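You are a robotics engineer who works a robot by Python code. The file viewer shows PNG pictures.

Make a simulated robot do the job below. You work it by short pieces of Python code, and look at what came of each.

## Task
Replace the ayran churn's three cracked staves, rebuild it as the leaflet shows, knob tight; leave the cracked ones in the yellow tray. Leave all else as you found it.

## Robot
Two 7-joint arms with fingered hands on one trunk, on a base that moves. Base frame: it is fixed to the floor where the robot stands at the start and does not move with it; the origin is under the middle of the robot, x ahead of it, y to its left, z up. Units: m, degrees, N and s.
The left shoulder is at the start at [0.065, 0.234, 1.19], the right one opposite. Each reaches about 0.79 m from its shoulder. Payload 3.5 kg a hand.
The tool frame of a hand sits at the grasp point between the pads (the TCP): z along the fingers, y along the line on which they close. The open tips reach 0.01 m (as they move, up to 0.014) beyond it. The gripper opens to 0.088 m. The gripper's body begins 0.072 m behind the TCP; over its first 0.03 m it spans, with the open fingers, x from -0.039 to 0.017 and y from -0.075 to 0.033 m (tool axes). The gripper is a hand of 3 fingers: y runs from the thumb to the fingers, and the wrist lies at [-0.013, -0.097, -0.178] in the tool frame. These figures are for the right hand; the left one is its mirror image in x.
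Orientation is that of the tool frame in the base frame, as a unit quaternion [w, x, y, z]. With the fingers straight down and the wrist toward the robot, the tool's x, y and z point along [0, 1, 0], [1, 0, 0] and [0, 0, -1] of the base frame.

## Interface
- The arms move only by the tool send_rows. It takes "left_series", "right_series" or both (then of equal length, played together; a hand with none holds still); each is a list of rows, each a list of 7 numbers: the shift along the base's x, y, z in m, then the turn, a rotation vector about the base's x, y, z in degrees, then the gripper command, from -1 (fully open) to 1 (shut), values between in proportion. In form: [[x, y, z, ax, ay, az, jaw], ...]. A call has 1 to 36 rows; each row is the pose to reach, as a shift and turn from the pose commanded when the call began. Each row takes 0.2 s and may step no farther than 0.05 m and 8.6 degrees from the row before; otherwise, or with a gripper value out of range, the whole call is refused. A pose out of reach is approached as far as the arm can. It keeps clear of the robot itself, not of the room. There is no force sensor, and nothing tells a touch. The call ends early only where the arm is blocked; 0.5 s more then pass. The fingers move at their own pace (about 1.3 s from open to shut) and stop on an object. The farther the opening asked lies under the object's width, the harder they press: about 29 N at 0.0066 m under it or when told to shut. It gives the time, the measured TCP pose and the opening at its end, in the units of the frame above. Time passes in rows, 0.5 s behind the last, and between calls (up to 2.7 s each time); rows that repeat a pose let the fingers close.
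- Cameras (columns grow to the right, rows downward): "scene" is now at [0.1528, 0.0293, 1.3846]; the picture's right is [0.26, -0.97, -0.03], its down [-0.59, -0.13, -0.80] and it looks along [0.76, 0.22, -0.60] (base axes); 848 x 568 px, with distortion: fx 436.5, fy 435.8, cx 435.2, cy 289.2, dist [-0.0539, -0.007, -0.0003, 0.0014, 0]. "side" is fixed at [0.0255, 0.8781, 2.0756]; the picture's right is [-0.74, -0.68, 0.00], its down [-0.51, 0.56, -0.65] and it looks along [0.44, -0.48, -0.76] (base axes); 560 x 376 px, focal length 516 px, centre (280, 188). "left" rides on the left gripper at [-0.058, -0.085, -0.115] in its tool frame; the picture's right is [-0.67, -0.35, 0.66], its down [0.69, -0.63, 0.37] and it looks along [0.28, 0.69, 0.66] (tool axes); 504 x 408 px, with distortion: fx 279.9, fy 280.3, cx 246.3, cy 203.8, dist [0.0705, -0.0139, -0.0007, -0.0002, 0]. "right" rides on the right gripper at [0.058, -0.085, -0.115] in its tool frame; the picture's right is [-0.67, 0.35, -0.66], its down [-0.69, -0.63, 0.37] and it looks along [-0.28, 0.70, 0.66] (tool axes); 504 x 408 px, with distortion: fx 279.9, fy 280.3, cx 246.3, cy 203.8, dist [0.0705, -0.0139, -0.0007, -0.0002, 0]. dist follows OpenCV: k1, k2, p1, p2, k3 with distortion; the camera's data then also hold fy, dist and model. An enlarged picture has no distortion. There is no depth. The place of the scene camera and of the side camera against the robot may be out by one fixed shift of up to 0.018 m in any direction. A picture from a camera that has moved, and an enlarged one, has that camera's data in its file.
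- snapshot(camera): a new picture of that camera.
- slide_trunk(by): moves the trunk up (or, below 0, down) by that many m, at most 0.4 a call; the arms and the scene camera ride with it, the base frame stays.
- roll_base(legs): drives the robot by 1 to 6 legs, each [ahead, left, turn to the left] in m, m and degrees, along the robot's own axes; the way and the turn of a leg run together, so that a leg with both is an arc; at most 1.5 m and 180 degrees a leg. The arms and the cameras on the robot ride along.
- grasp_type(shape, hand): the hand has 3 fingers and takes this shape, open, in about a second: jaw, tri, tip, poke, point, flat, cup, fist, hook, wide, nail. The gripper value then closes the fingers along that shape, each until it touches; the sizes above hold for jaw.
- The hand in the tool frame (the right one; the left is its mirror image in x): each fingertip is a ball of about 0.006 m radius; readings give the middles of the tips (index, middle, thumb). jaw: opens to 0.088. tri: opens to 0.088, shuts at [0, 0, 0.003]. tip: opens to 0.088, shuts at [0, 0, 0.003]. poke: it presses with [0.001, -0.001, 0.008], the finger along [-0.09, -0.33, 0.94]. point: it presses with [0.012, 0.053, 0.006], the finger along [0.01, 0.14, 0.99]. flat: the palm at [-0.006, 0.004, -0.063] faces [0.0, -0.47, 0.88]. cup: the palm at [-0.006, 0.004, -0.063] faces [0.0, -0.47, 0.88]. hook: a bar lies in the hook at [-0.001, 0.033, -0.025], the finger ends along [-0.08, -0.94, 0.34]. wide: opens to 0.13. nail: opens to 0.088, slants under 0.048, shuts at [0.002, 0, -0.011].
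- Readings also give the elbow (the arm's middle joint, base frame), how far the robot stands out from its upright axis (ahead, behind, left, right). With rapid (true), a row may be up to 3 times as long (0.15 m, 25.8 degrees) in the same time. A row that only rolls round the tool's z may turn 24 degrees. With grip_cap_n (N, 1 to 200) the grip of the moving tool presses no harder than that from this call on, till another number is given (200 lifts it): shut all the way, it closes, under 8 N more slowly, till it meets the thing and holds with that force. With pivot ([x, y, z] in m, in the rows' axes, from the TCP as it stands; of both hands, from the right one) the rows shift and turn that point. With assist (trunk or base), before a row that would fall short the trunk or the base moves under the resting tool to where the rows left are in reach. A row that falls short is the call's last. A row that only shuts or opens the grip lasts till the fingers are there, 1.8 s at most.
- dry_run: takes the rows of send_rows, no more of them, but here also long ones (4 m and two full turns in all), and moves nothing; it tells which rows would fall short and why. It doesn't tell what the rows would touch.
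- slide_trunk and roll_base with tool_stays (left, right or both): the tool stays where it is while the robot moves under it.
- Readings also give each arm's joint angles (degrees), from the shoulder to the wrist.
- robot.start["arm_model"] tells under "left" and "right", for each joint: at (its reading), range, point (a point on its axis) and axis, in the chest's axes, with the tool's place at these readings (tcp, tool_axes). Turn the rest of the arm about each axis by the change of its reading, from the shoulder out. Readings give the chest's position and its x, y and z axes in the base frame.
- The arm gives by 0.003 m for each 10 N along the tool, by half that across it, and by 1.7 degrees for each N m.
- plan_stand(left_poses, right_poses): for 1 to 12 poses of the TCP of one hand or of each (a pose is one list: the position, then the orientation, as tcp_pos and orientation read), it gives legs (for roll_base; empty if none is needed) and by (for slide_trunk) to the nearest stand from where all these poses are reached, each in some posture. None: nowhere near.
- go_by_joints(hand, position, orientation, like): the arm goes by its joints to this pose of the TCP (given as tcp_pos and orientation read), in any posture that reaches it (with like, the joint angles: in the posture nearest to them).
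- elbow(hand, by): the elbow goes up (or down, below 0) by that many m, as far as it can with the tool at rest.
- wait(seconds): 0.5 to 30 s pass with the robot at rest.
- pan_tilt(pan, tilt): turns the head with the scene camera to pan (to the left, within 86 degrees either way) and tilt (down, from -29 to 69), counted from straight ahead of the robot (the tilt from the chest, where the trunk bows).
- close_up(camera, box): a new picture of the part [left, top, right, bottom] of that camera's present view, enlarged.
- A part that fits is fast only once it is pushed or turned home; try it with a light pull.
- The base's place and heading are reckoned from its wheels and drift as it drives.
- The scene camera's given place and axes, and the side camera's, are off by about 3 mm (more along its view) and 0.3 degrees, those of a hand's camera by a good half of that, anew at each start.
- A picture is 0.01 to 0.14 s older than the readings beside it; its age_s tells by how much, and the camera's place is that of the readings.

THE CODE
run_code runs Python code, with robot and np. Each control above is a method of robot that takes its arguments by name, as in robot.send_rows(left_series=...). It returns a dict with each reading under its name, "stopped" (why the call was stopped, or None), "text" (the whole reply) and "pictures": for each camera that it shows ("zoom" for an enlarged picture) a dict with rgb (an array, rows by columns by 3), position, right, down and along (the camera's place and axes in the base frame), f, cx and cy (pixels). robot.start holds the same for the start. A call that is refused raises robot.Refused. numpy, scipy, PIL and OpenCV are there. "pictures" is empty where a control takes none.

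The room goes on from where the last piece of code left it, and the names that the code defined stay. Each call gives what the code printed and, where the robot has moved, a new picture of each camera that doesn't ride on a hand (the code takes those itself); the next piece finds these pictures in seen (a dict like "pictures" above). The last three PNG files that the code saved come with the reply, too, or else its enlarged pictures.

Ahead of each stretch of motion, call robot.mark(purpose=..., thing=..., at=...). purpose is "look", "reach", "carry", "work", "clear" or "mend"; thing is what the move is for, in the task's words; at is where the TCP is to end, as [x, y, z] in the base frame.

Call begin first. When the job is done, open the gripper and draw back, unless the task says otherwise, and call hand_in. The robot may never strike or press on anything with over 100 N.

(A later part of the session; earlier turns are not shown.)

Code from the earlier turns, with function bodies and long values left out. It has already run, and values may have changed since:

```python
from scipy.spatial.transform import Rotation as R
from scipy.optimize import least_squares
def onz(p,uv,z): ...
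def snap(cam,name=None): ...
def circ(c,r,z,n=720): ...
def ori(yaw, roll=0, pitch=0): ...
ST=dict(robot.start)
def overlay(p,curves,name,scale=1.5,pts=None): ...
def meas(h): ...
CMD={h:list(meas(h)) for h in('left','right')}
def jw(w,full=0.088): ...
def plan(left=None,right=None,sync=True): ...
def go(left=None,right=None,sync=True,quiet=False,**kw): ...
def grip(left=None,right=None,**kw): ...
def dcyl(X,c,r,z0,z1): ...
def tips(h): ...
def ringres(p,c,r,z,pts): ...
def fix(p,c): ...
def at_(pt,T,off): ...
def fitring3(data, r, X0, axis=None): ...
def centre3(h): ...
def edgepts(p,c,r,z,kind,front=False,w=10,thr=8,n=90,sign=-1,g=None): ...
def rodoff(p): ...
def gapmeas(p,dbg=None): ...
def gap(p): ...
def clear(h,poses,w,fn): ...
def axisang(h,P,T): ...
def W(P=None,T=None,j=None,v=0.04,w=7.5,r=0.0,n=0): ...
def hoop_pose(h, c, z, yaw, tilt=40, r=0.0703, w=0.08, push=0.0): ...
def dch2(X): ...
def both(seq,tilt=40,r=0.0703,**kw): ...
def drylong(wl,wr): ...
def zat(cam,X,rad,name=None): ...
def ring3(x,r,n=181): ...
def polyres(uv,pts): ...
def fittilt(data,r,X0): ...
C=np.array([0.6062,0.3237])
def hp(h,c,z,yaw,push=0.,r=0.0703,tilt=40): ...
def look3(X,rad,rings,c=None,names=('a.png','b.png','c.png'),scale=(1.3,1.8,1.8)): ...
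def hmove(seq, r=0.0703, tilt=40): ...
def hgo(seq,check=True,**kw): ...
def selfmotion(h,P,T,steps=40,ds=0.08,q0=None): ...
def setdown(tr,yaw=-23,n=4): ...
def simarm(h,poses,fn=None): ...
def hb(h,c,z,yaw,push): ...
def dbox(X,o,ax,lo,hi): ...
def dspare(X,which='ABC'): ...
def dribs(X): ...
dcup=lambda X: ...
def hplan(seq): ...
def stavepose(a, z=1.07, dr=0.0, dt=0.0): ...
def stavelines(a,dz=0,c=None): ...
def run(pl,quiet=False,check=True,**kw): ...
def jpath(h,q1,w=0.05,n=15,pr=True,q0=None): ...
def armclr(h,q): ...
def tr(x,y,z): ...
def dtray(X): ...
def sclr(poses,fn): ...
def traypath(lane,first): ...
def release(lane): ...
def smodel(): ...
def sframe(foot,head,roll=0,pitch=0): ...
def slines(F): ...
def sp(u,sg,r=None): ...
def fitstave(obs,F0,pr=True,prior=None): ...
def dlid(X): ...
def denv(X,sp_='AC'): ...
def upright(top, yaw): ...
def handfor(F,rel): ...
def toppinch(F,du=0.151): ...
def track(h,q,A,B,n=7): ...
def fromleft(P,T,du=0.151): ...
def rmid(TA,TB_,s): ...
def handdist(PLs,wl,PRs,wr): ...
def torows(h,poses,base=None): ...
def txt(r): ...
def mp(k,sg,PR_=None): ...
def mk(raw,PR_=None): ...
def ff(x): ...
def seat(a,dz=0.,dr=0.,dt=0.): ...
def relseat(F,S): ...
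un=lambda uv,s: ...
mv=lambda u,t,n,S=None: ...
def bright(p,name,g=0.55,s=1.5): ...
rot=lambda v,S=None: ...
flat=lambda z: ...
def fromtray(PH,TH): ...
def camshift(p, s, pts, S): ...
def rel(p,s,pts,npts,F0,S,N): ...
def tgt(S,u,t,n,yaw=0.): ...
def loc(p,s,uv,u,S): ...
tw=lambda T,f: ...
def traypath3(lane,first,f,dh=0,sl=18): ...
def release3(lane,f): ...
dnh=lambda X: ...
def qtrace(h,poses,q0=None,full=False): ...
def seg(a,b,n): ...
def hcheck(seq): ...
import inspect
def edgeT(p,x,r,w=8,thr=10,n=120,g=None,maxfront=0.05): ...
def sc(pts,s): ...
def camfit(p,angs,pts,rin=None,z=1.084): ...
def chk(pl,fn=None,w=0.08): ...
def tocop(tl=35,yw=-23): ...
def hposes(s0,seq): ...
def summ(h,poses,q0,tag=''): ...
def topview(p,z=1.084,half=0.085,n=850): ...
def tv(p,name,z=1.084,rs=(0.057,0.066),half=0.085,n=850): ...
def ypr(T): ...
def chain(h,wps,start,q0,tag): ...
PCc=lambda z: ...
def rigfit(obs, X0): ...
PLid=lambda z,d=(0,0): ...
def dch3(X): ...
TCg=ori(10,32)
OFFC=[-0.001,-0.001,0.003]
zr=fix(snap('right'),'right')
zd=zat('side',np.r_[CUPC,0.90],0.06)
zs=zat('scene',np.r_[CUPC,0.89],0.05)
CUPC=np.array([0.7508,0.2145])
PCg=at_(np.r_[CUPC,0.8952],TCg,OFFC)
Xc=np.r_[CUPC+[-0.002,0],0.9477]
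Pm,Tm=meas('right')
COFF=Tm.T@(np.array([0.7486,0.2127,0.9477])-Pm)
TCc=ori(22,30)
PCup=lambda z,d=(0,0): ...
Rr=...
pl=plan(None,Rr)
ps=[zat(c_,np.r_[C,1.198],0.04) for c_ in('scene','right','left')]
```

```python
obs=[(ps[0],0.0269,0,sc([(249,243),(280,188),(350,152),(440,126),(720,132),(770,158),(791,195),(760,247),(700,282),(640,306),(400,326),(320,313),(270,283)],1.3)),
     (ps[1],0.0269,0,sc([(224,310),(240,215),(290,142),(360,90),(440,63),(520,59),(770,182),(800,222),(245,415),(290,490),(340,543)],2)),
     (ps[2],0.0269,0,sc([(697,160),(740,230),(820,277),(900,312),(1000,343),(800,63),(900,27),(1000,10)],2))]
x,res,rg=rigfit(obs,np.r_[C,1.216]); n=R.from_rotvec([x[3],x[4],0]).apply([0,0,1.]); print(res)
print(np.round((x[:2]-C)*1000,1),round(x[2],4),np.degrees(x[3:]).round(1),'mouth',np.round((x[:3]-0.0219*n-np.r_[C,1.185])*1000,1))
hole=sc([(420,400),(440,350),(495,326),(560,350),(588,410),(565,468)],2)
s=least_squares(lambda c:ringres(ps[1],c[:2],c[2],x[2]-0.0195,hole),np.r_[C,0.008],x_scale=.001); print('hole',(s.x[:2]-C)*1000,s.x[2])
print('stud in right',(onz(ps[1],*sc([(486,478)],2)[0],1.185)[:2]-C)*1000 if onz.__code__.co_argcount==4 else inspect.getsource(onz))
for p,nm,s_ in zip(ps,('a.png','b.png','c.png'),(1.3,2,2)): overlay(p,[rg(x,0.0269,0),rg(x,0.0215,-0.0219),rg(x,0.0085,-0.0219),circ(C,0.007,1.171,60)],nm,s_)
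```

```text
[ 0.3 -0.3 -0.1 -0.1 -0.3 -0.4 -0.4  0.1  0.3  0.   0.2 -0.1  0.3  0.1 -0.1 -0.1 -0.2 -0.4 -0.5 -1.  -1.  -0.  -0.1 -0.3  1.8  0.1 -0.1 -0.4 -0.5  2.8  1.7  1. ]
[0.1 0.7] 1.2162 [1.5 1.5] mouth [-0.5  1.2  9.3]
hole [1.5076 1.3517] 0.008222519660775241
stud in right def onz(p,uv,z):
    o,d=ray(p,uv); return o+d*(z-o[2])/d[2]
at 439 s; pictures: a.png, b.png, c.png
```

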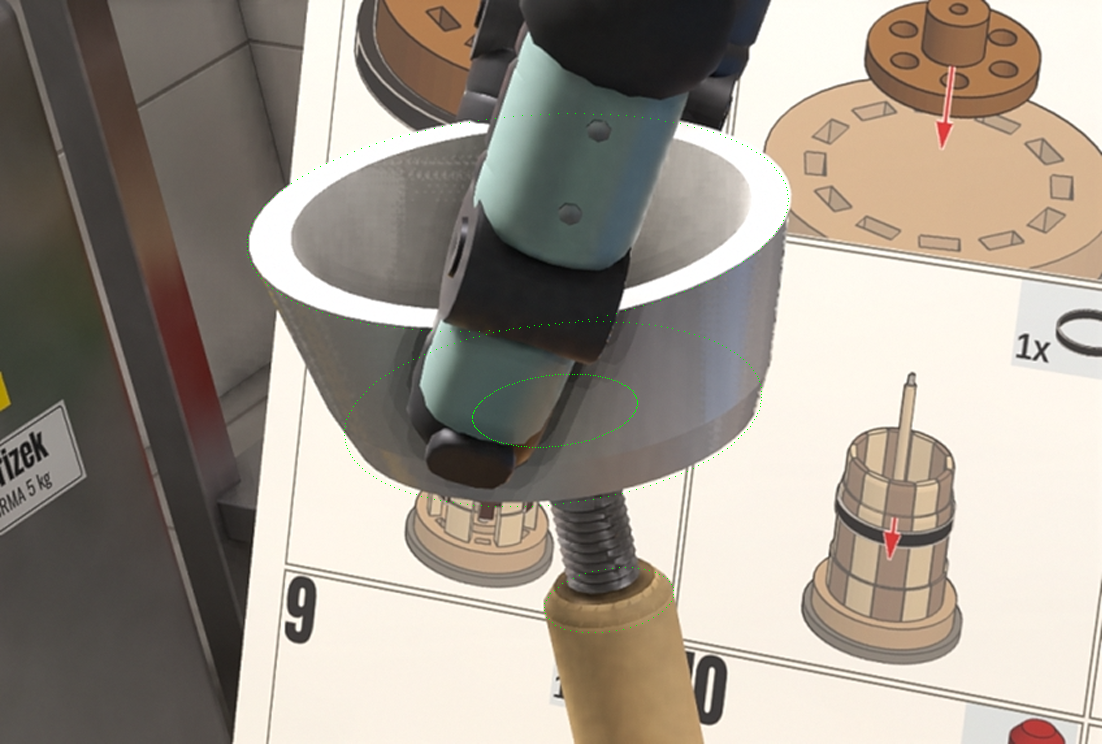

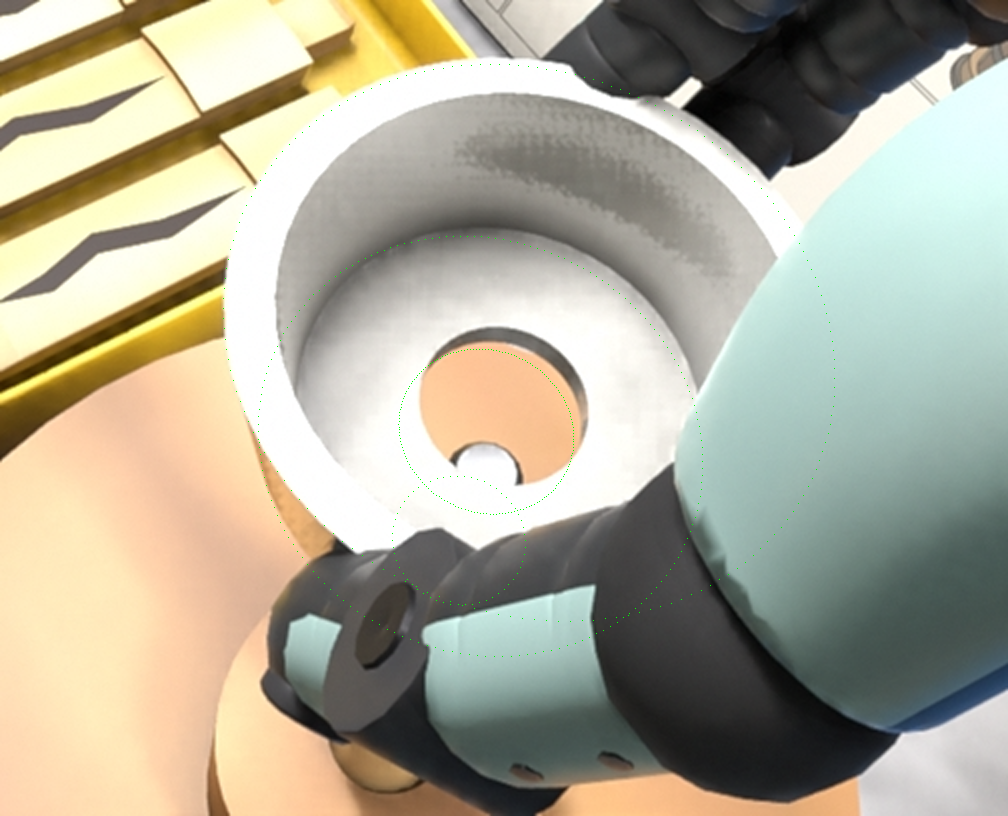

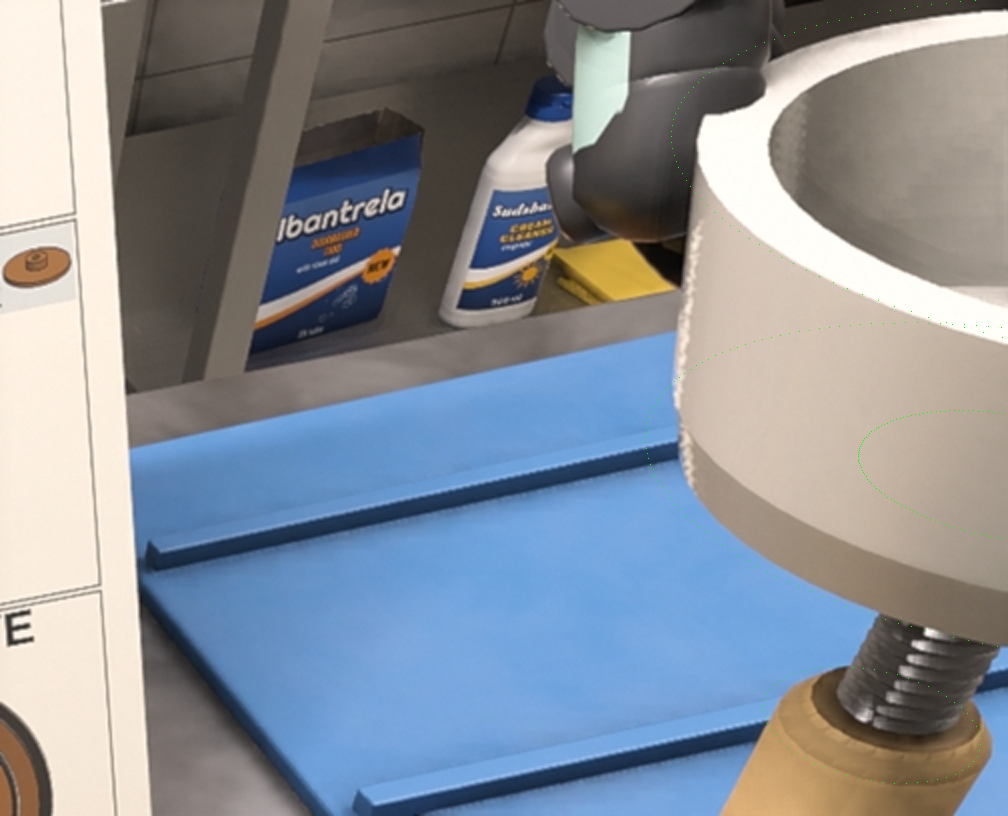

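```python
Mc=R.from_rotvec([x[3],x[4],0]).as_matrix().T
Pc,Tc=CMD['right']; Pm,Tm=meas('right')
COFF=Tm.T@(x[:3]-Pm); TCc=Mc@Tc; print(COFF,ypr(TCc),Pm-Pc)
d0=(0.0002,-0.0006)
go(right=[W(PCup(1.208,d0),TCc,n=2),W(PCup(1.186,d0),v=0.0037)])
ps=[zat(c_,np.r_[C,1.175],0.04) for c_ in('scene','right')]
for p,n_,s in zip(ps,('a.png','b.png'),(1.3,2)): overlay(p,[circ(C,0.0269,1.186,100),circ(C,0.004,1.185,30)],n_,s)
```

```text
[ 0.0031  0.0009 -0.0042] [22.4 28.   0.9] [-0.0012  0.0005 -0.    ]
left P [0.5957 0.4538 1.1593] err mm [ 0.7  1.1 -1.3] deg [0.1 0.1 0.2] w 0.0786 q [46.1, 118.1, -36.8, 108.9, 146.5, -48.1, 37.9] elb [0.2014, 0.5934, 1.3089]
right P [0.6071 0.3216 1.1814] err mm [ 1.2 -0.5  0.6] deg [-0.1  0.1 -0.1] w 0.0432 q [117.8, 17.5, -73.4, 73.1, 102.9, -64.2, 93.3] elb [0.4787, -0.0832, 1.3035]
at 441 s; pictures: scene, side, a.png, b.png
```

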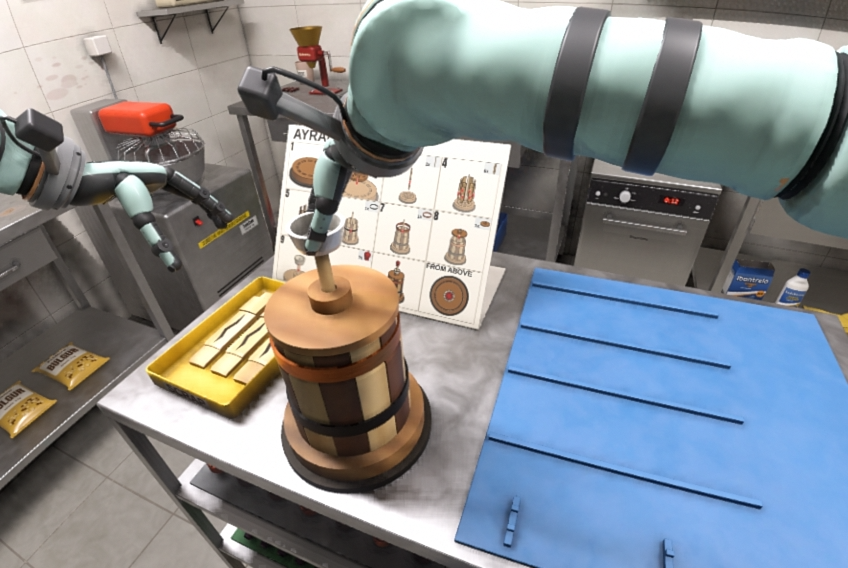

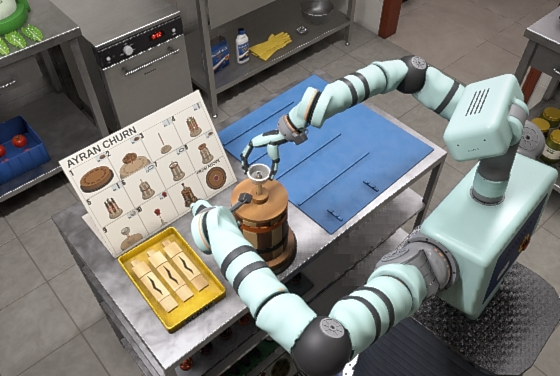

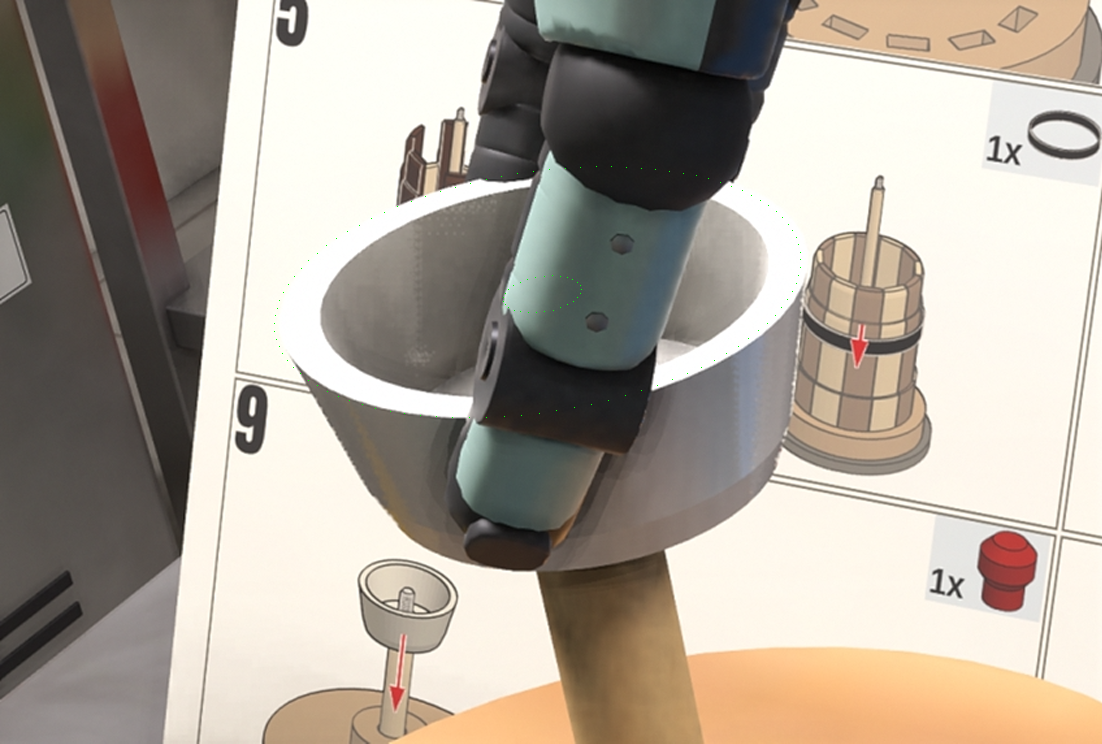

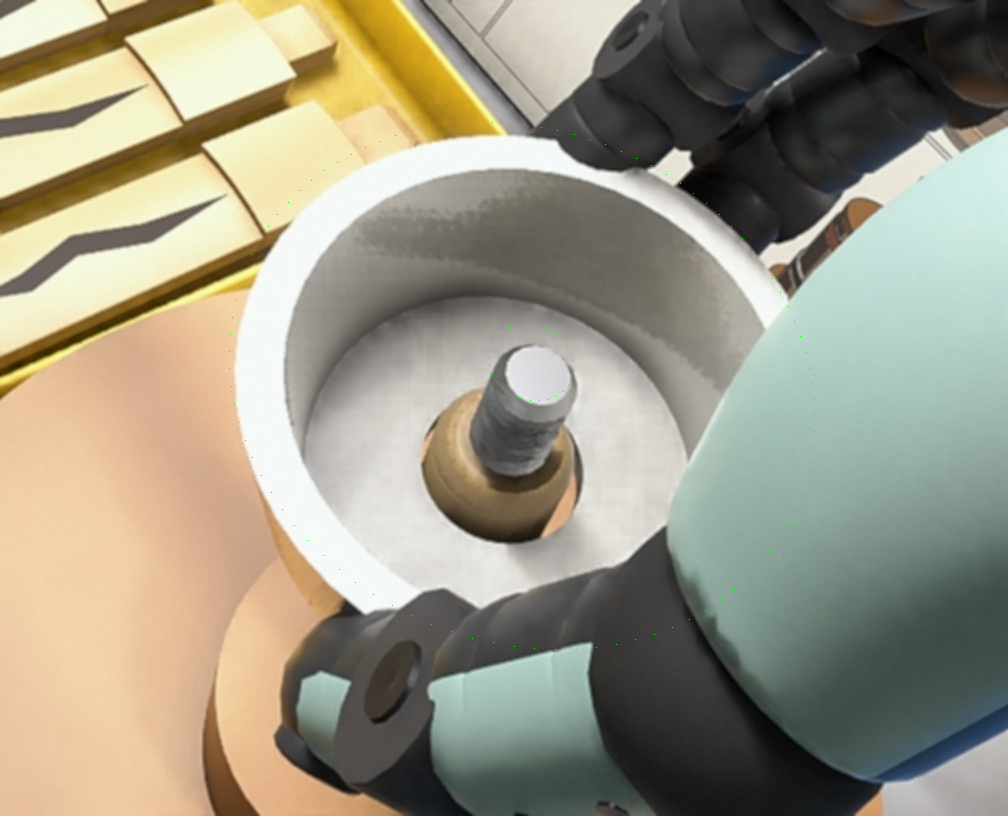

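```python
go(right=[W(PCup(1.142,(-0.0003,-0.0002)),v=0.009),W(PCup(1.1328,(-0.0003,-0.0002)),v=0.003)])
ps=[zat(c_,np.r_[C,1.135],0.05) for c_ in('scene','right','left')]
for p,n_,s in zip(ps,('a.png','b.png','c.png'),(1.3,2,2)): overlay(p,[circ(C,0.0269,1.1343,100),circ(C,0.0215,1.1124,100)],n_,s)
KN=np.array([0.745,0.399])
pk=[zat(c_,np.r_[KN,0.905],0.035) for c_ in('side','left')]
```

```text
left P [0.5956 0.4537 1.1597] err mm [ 0.6  1.  -0.9] deg [0.1 0.1 0.2] w 0.0786 q [46.6, 118.7, -36.6, 108.8, 147.3, -48.6, 37.9] elb [0.198, 0.591, 1.3063]
right P [0.6058 0.3211 1.1287] err mm [ 0.4 -1.4  1.1] deg [-0.1  0.1 -0.1] w 0.0425 q [115.3, 17.6, -78.3, 77.9, 95.9, -58.3, 97.6] elb [0.4884, -0.0871, 1.2806]
at 443 s; pictures: scene, side, a.png, b.png, c.png
```

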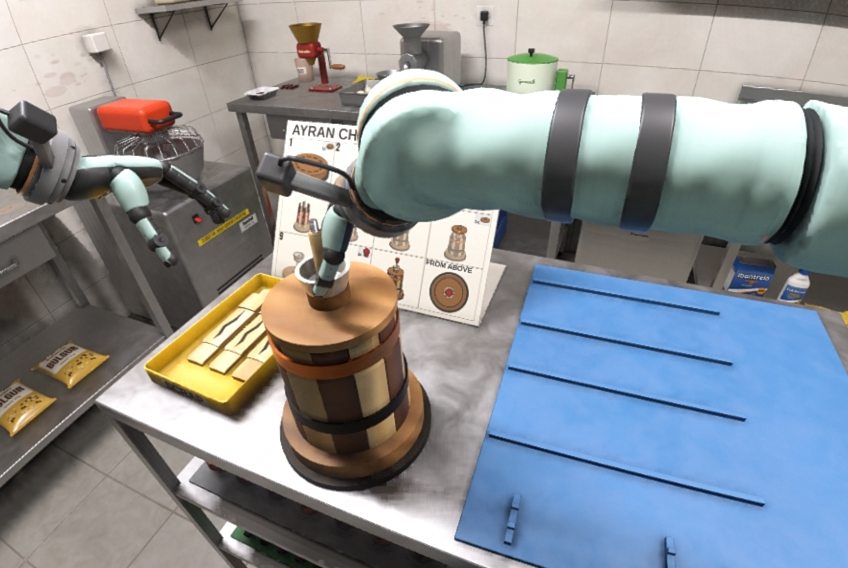

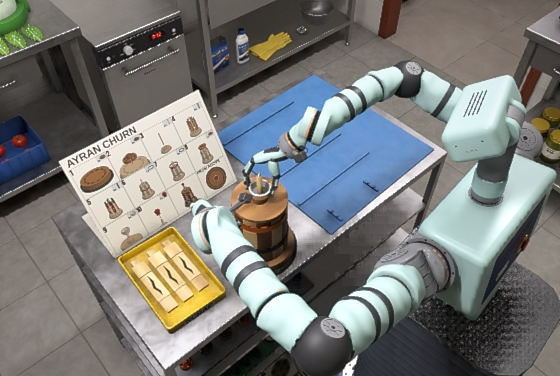

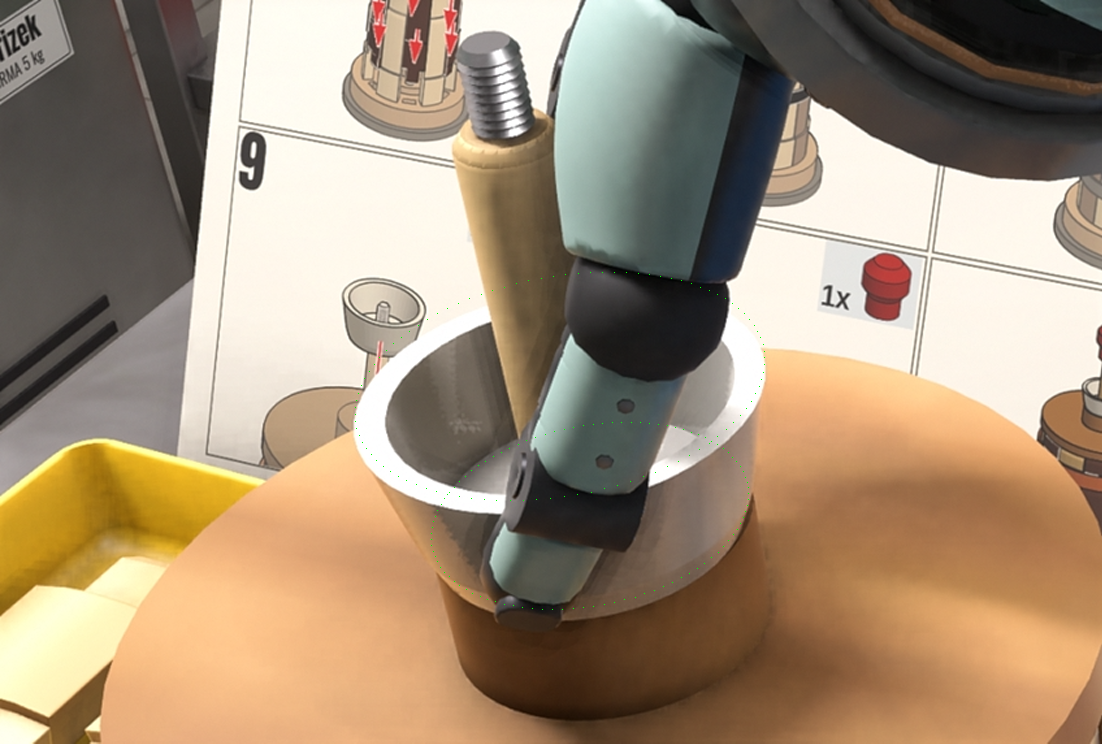

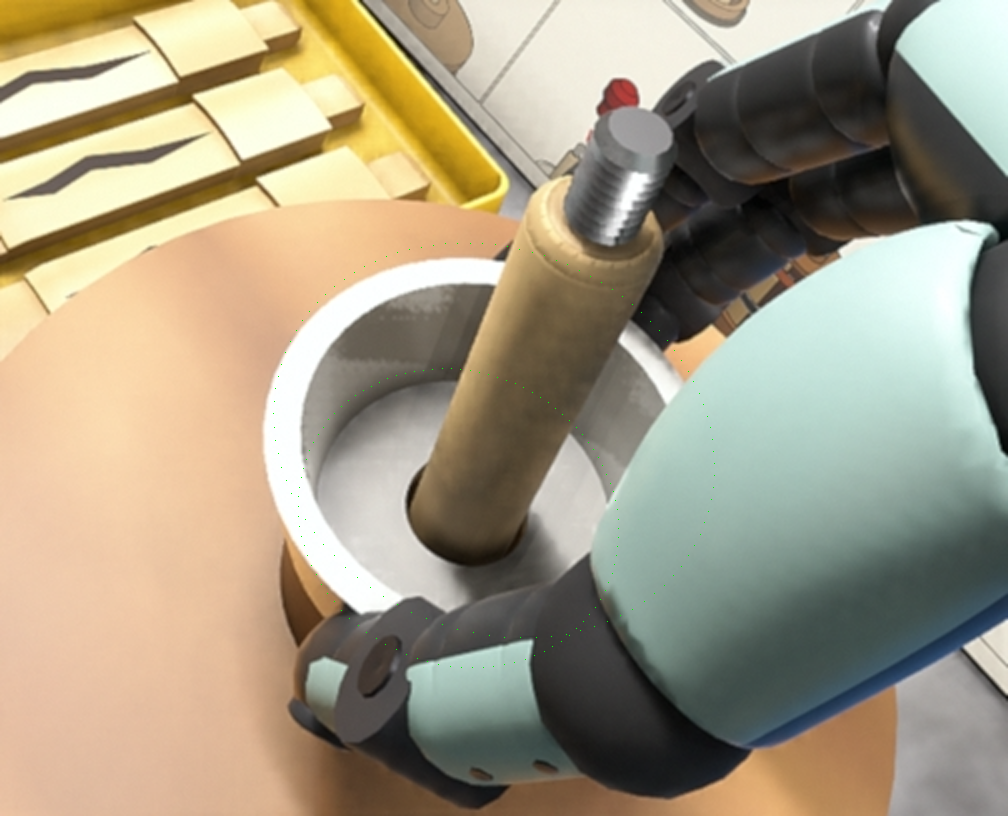

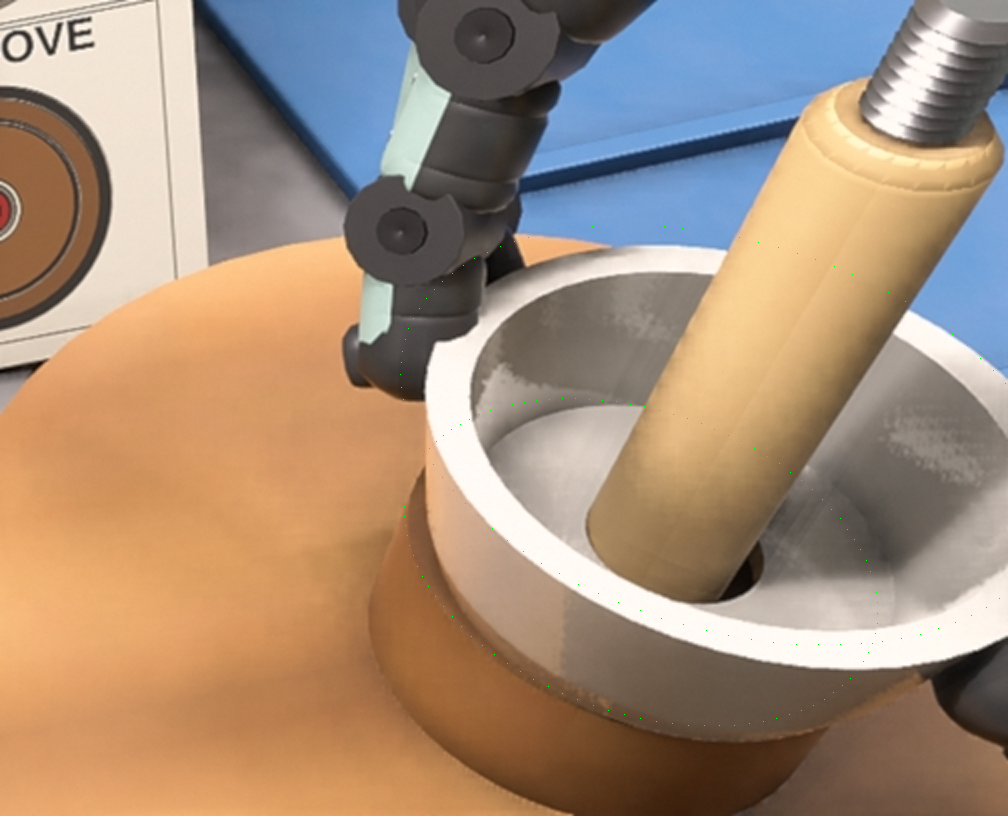

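```python
for p,n_,s in zip(pk,('a.png','b.png'),(1.5,1.5)): overlay(p,[circ(KN,0.018,0.8844+0.0313,100),circ(KN,0.018,0.8844+0.0182,100),circ(KN,0.0124,0.8844,100)],n_,s)
dlead=lambda X:(0.83+(X[:,1]-0.235)*0.105-X[:,0])+np.clip(X[:,2]-0.885,0,1)*0.25
def dch4(X): return np.minimum.reduce([dch3(X),dcyl(X,C,0.027,1.0,1.1343)])
dall=dch4
TK=ori(-60); PK=np.array([0.7435,0.3995,0.9112])
L=[W([0.68,0.46,1.13],ori(-30,-15),r=0.05,v=0.03),W(PK+[0,0.005,0.13],TK,jw(0.056),r=0.04,v=0.03),W(PK+[0,0,0.04],v=0.025)]
TR=ori(8,82); PR=np.array([0.6066,0.3195,1.1565])
Rr=[W(CMD['right'][0]+[0,-0.001,0.016],ori(19,40),jw(0.07),v=0.008),W(PR,TR,jw(0.05),v=0.008),W(PR,TR,jw(0.024),n=2)]
pl=plan(L,Rr,sync=False); chk(pl,dch4,0.06)
print([clear('right',[p],(1-p[2])*0.044,dch4) for p in pl['right']])
print([clear('left',[p],0.06,dch4) for p in pl['left']])
print([clear('left',[p],0.06,dtray) for p in pl['left']])
```

```text
14 ['every row is in reach']
left end [ 59.  55. -34.  62. 121. -88. -26.] [0.42 0.52 1.1 ] min [ 47.  55. -34.  62. 121. -97. -26.] max [ 67. 110. -31. 103. 144. -57.  36.] err 0.0001 arm 0.063 hand 0.037
right end [ 80.  18. -58.  96.  31. -40. 147.] [ 0.5  -0.15  1.1 ] min [ 80.  18. -77.  79.  31. -54. 100.] max [113.  24. -58.  96.  93. -39. 147.] err 0.0001 arm 0.111 hand 0.003
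[-0.011, 0.006, 0.005, 0.005, 0.005, 0.005, 0.006, 0.007, 0.006, 0.004, 0.004, 0.004, 0.004, 0.004]
[0.079, 0.078, 0.078, 0.078, 0.076, 0.074, 0.073, 0.073, 0.073, 0.071, 0.056, 0.043, 0.038, 0.037]
[0.229, 0.224, 0.22, 0.214, 0.208, 0.199, 0.183, 0.164, 0.146, 0.126, 0.106, 0.084, 0.063, 0.045]
at 443 s; pictures: scene, side, a.png, b.png
```

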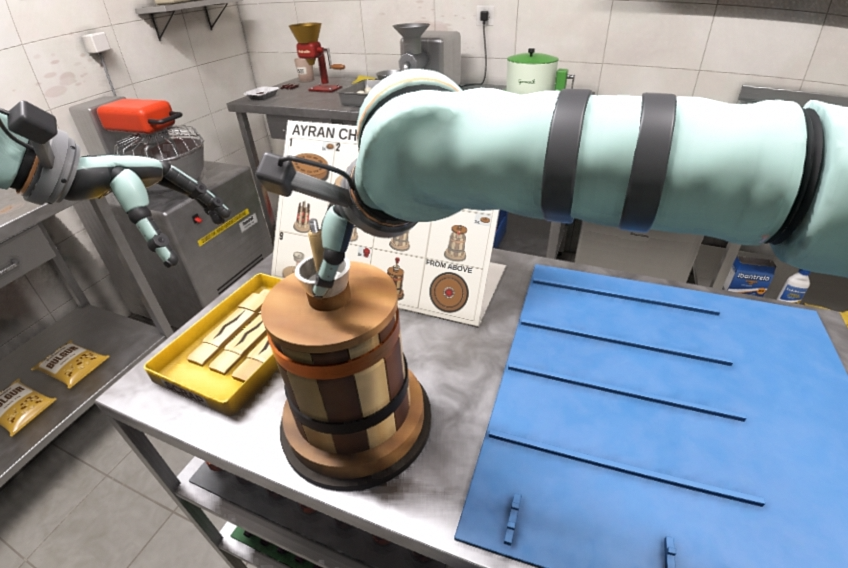

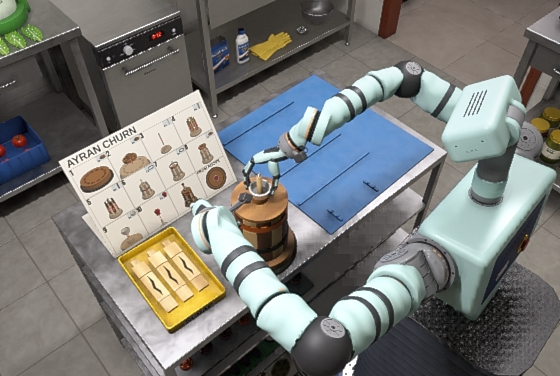

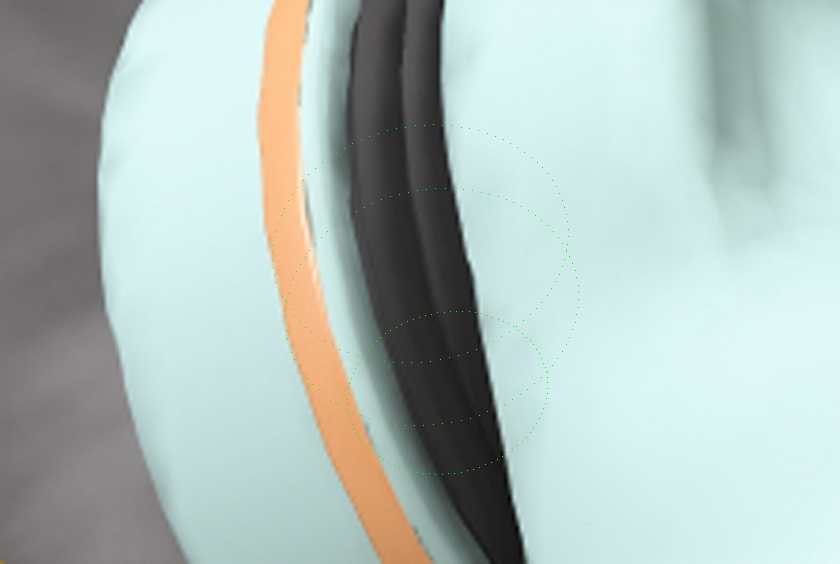

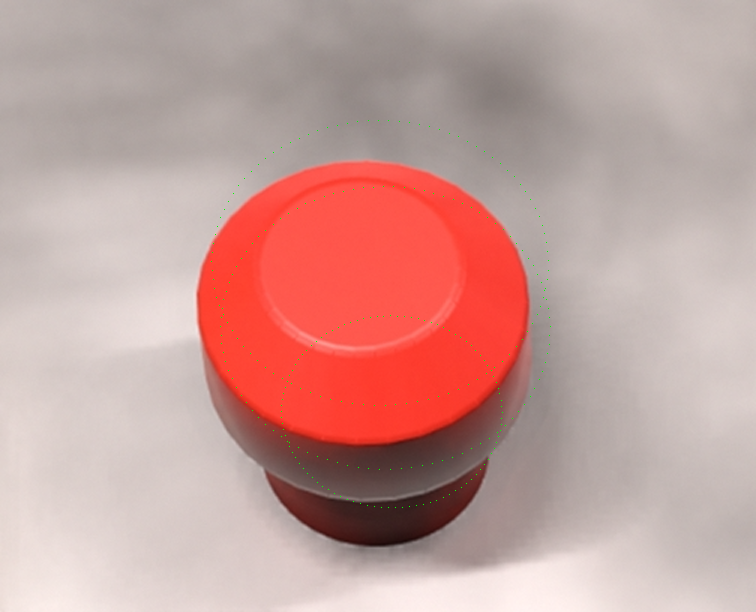

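```python
robot.mark(purpose='reach',thing='red knob',at=[float(v) for v in PK])
grip(right=jw(0.07),quiet=True)
pl=plan(L,Rr,sync=False); run(pl)
pk2=[zat(c_,np.r_[KN,0.905],0.035) for c_ in('left','side')]
for p,n_,s in zip(pk2,('a.png','b.png'),(2,1.5)): overlay(p,[circ(KN,0.018,0.881+0.0313,100),circ(KN,0.018,0.881+0.0182,100),circ(KN,0.0124,0.881,100)],n_,s,tips('left'))
zr=zat('right',np.r_[C,1.16],0.04); overlay(zr,[circ(C,0.007,1.171,60),circ(C,0.007,1.156,60),circ(C,0.0269,1.1343,100)],'c.png',2,tips('right'))
```

```text
left P [0.7441 0.4009 0.9524] err mm [0.6 1.4 1.2] deg [ 0.3 -0.1  0.3] w 0.0555 q [59.9, 56.9, -35.7, 63.7, 122.2, -86.6, -25.5] elb [0.4187, 0.5156, 1.1069]
right P [0.6062 0.3199 1.1559] err mm [-0.4  0.4 -0.6] deg [-0.3  0.1  0.2] w 0.0243 q [78.9, 17.9, -56.9, 97.3, 32.8, -41.7, 145.7] elb [0.4964, -0.1469, 1.0996]
at 448 s; pictures: scene, side, a.png, b.png, c.png
```

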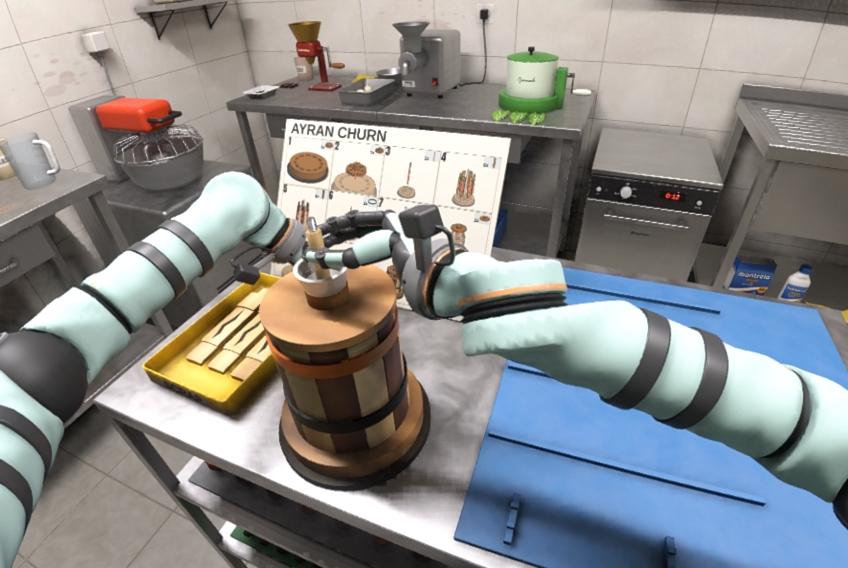

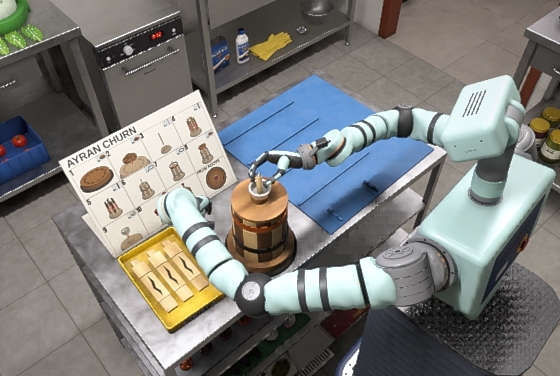

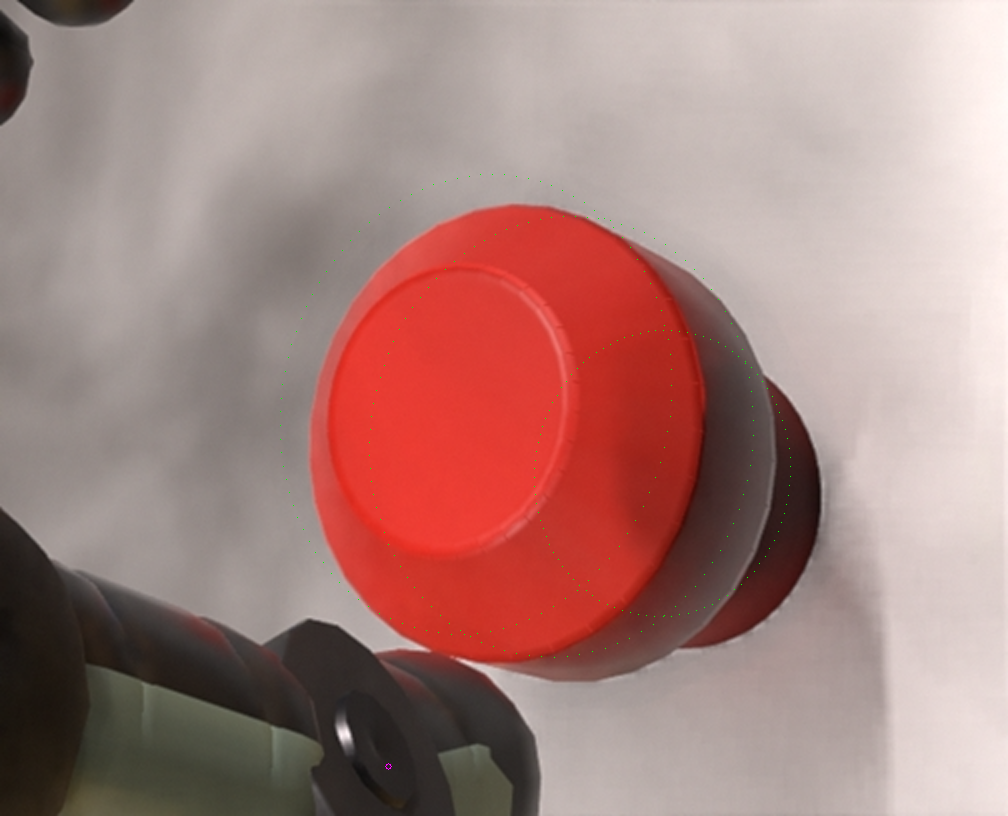

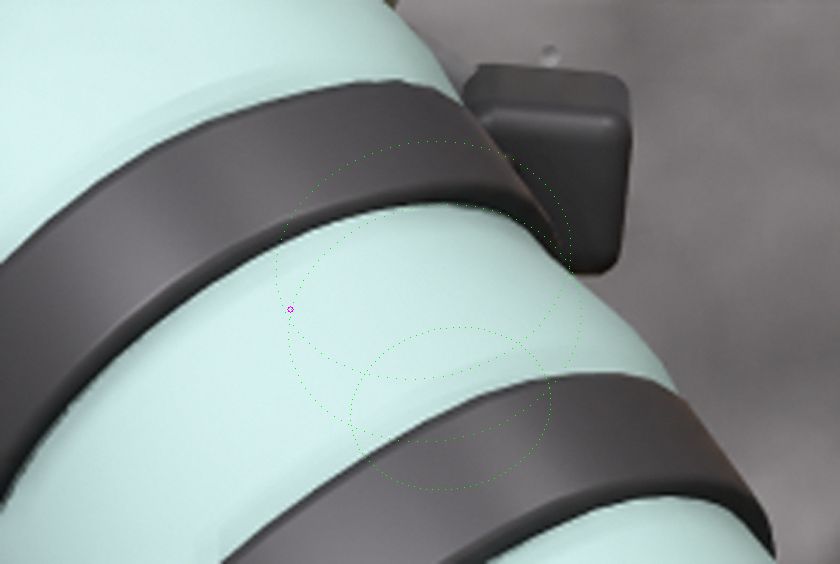

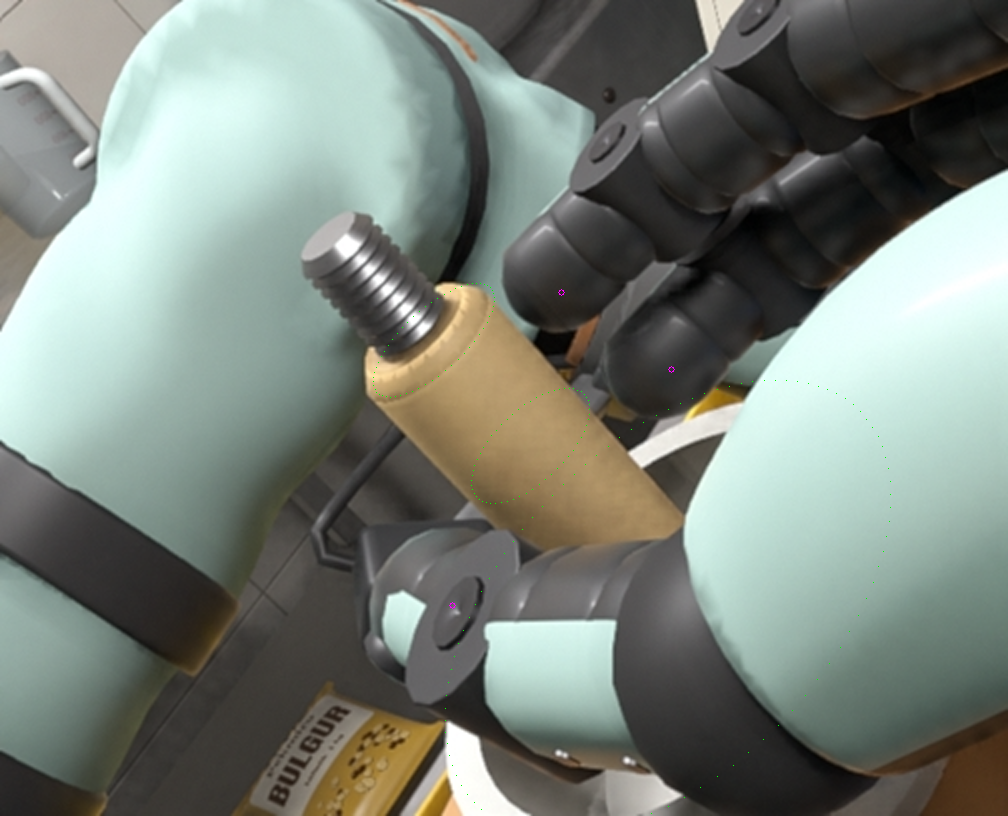

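```python
data=[(pk[1],sc([(197,300),(220,225),(290,172),(365,160),(450,180),(510,235),(528,305),(505,380),(440,432),(365,444),(280,420),(220,365)],1.5)),
      (pk2[0],sc([(310,455),(330,345),(400,252),(510,204),(600,226),(675,305),(704,400),(685,510),(620,610),(510,661),(410,635),(340,560)],2))]
for d in (data,data[:1],data[1:]): print(fitring3(d,0.018,np.r_[KN,0.912]))
print(ST['left_fingertips'],ST['right_fingertips'])
# carry and stroke feasibility
st=(PK,TK,1); q=qtrace('left',[(PK,TK,1)])[-1]
st,q=chain('left',[W(PK+[0,0,0.05]),W([0.725,0.40,1.14],ori(-40)),W([0.67,0.36,1.235],ori(20)),W(np.r_[C,1.235],ori(78)),W(np.r_[C,1.207],ori(78))],st,q,'carry')
for i in range(2):
    st,q=chain('left',[W(None,ori(10)),W(None,ori(-60))],st,q,'cw')
    st,q=chain('left',[W(None,ori(10)),W(None,ori(78))],st,q,'back')
```

```text
(array([0.7445, 0.4009, 0.9092]), array([-0.4, -0.7, -0.5, -0.1, -0. ,  0.3,  0.6,  0.2, -0.1,  0.2,  0.5,  0.3,  0.3,  0.1,  0.2, -0.1, -0.1, -0.2, -0.4, -0.1,  0. ,  0.2,  0.7,  0.7]))
(array([0.745 , 0.4011, 0.9091]), array([-0.1, -0.3, -0.2,  0.1,  0.1,  0.1,  0.3, -0.2, -0.5, -0.1,  0.4,  0.4]))
(array([0.7449, 0.4004, 0.9079]), array([-0.1, -0.2,  0.1, -0.1,  0.1,  0.1, -0.2,  0.1, -0.1, -0.1,  0.2,  0.2]))
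[[-0.0044, 0.0339, 0.0029], [0.0098, 0.034, 0.0033], [0.0005, -0.034, 0.0023]] [[0.0056, 0.0162, 0.0029], [-0.0094, 0.0184, 0.0022], [0.001, -0.0184, 0.0022]]
carry left end [ 147.   60. -121.  100.  152. -126.  171.] [0.37 0.43 1.42] min [  60.   56. -121.   62.  113. -141.  -26.] max [147.  78. -35. 100. 155. -87. 171.] err 0.0001 arm 0.064
cw left end [106.  88. -72. 100. 151. -84.   3.] [0.34 0.56 1.3 ] min [ 106.   63. -117.  100.  119. -125.    3.] max [145.  91. -72. 117. 151. -79. 166.] err 0.0 arm 0.173
back left end [ 147.   60. -121.  100.  152. -126.  171.] [0.37 0.43 1.42] min [ 107.   60. -121.  100.  119. -126.   11.] max [147.  91. -73. 117. 152. -79. 171.] err 0.0001 arm 0.172
cw left end [106.  88. -72. 100. 151. -84.   3.] [0.34 0.56 1.3 ] min [ 106.   63. -117.  100.  119. -125.    3.] max [145.  91. -72. 117. 151. -79. 166.] err 0.0 arm 0.173
back left end [ 147.   60. -121.  100.  152. -126.  171.] [0.37 0.43 1.42] min [ 107.   60. -121.  100.  119. -126.   11.] max [147.  91. -73. 117. 152. -79. 171.] err 0.0001 arm 0.172
at 448 s; pictures: none, as the robot has not moved
```

```python
KN=np.array([0.7446,0.4008]); PK=at_(np.r_[KN,0.9025],TK,[0.0012,-0.001,0.003])
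go(left=[W(PK-[0.0003,0.0007,0.0003],TK,v=0.011)],quiet=True)
grip(left=1,grip_cap_n=12); print(tips('left'),centre3('left'))
robot.mark(purpose='carry',thing='red knob',at=[float(C[0]),float(C[1]),1.207])
go(left=[W(CMD['left'][0]+[0,0,0.016],v=0.008),W(CMD['left'][0]+[0,0,0.045],v=0.015)])
Pm,Tm=meas('left'); Xk=Pm+Tm@[0.0012,-0.001,0.003]; print(centre3('left'))
zl=zat('left',Xk,0.035); overlay(zl,[circ(Xk[:2],0.018,Xk[2]+0.0065,100),circ(Xk[:2],0.018,Xk[2]-0.0065,100),circ(Xk[:2],0.0124,Xk[2]-0.0248,100)],'a.png',2,tips('left'))
```

```text
left P [0.7429 0.3996 0.9065] err mm [-0.9  1.   1.3] deg [ 0.3 -0.1  0.3] w 0.0287 q [56.3, 54.0, -35.4, 61.6, 118.9, -82.5, -30.2] elb [0.4153, 0.5126, 1.0856]
right P [0.6062 0.3199 1.1559] err mm [-0.4  0.4 -0.6] deg [-0.3  0.1  0.2] w 0.0243 q [79.0, 17.9, -56.9, 97.3, 32.8, -41.7, 145.7] elb [0.4964, -0.1469, 1.0996]
[[0.7476 0.3813 0.9025]
 [0.7604 0.3868 0.9021]
 [0.7311 0.4204 0.9035]] (array([ 0.0043, -0.002 ]), np.float64(0.02229033938330485))
left P [0.7427 0.3998 0.9522] err mm [-1.1  1.2  2. ] deg [ 0.3 -0.1  0.3] w 0.0271 q [59.5, 56.9, -35.2, 64.4, 121.7, -86.7, -24.8] elb [0.4153, 0.5218, 1.1041]
right P [0.6061 0.3198 1.156 ] err mm [-0.5  0.3 -0.5] deg [-0.3  0.1  0.2] w 0.0243 q [78.9, 17.9, -56.9, 97.3, 32.8, -41.7, 145.7] elb [0.4964, -0.1469, 1.0996]
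(array([ 0.0025, -0.0015]), np.float64(0.021766322418880917))
at 452 s; pictures: scene, side, a.png
```

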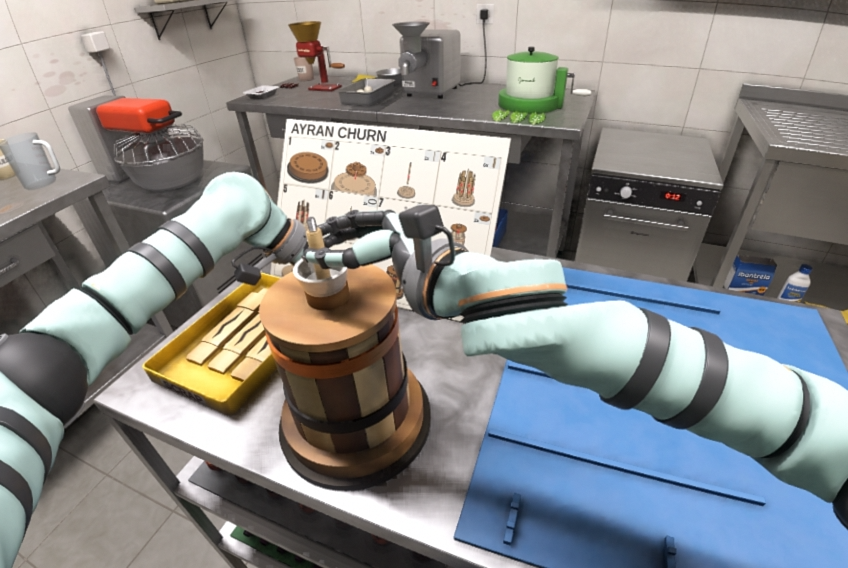

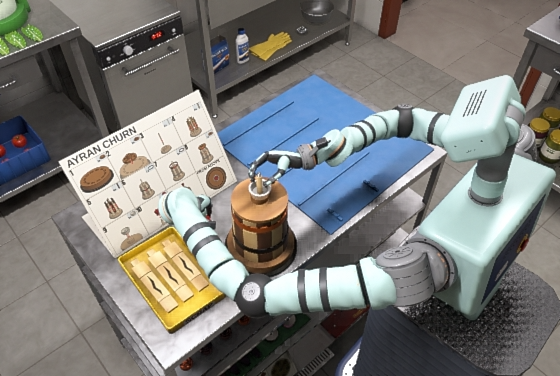

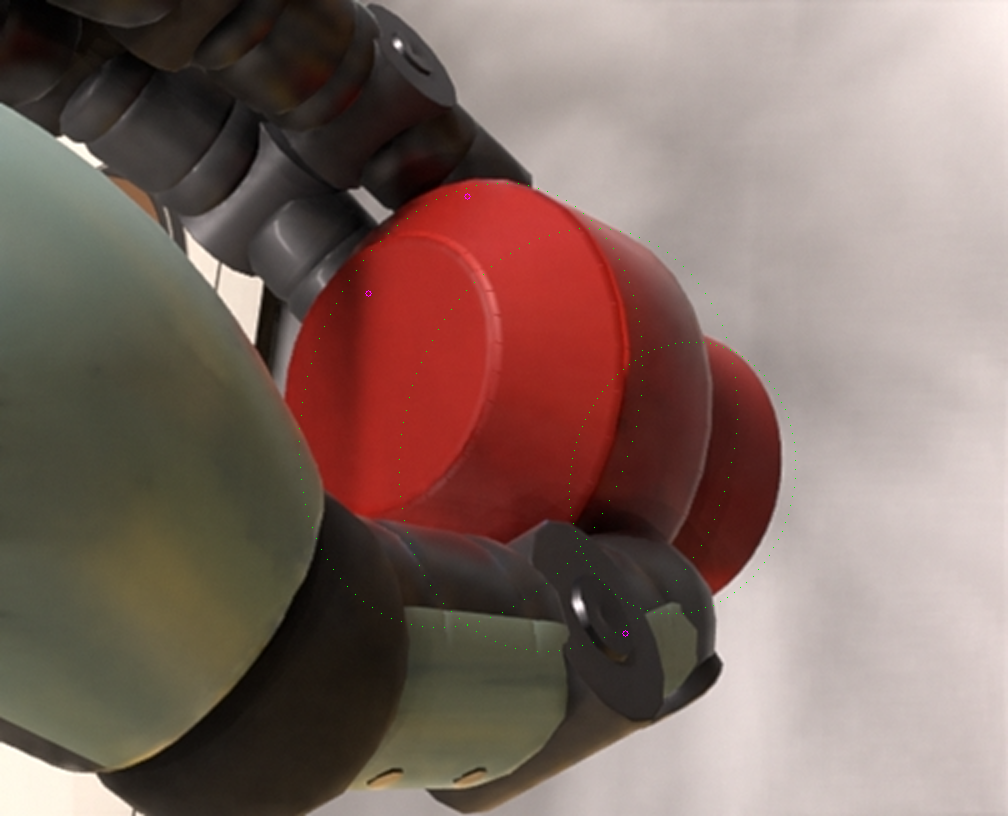

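```python
KOFF=np.array([0.0025,-0.0012,0.0025]); Y0,Y1=74,-64
PKn=lambda z,yaw,d=(0,0):at_(np.r_[C+np.array(d),z],ori(yaw),KOFF)   # z: height of the band's middle
L=[W([0.728,0.40,1.15],ori(-35),r=0.05,v=0.035),W([0.675,0.365,1.238],ori(20),r=0.03,v=0.03),W(PKn(1.232,Y0),ori(Y0),r=0.006,v=0.02),W(PKn(1.216,Y0),v=0.008)]
pl=plan(L); chk(pl,dch4,0.03); print(min(handdist(p,0.03,CMD['right'],0.024) for p in pl['left']))
run(pl); print(centre3('left'))
ps=[zat(c_,np.r_[C,1.195],0.035) for c_ in('scene','right','left')]
for p,n_,s in zip(ps,('a.png','b.png','c.png'),(1.3,2,2)): overlay(p,[circ(C,0.0124,1.1912,100),circ(C,0.018,1.2225,100),circ(C,0.007,1.171,60)],n_,s)
```

```text
23 ['every row is in reach']
left end [ 144.   62. -114.   99.  151. -132.  171.] [0.37 0.44 1.41] min [  61.   60. -114.   67.  113. -142.  -18.] max [145.  77. -35. 100. 153. -87. 171.] err 0.0001 arm 0.073 hand 0.025
0.041
left P [0.6098 0.3241 1.2184] err mm [ 0.9 -0.1 -0.1] deg [0.  0.2 0. ] w 0.0269 q [146.9, 61.0, -118.7, 99.3, 150.8, -127.4, 167.6] elb [0.3637, 0.4353, 1.4224]
right P [0.6062 0.3199 1.1559] err mm [-0.4  0.4 -0.6] deg [-0.3  0.1  0.2] w 0.0243 q [78.6, 17.7, -57.1, 96.9, 32.4, -41.2, 145.5] elb [0.4933, -0.1482, 1.0975]
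(array([ 0.0025, -0.0015]), np.float64(0.021766322418880917))
at 457 s; pictures: scene, side, a.png, b.png, c.png
```

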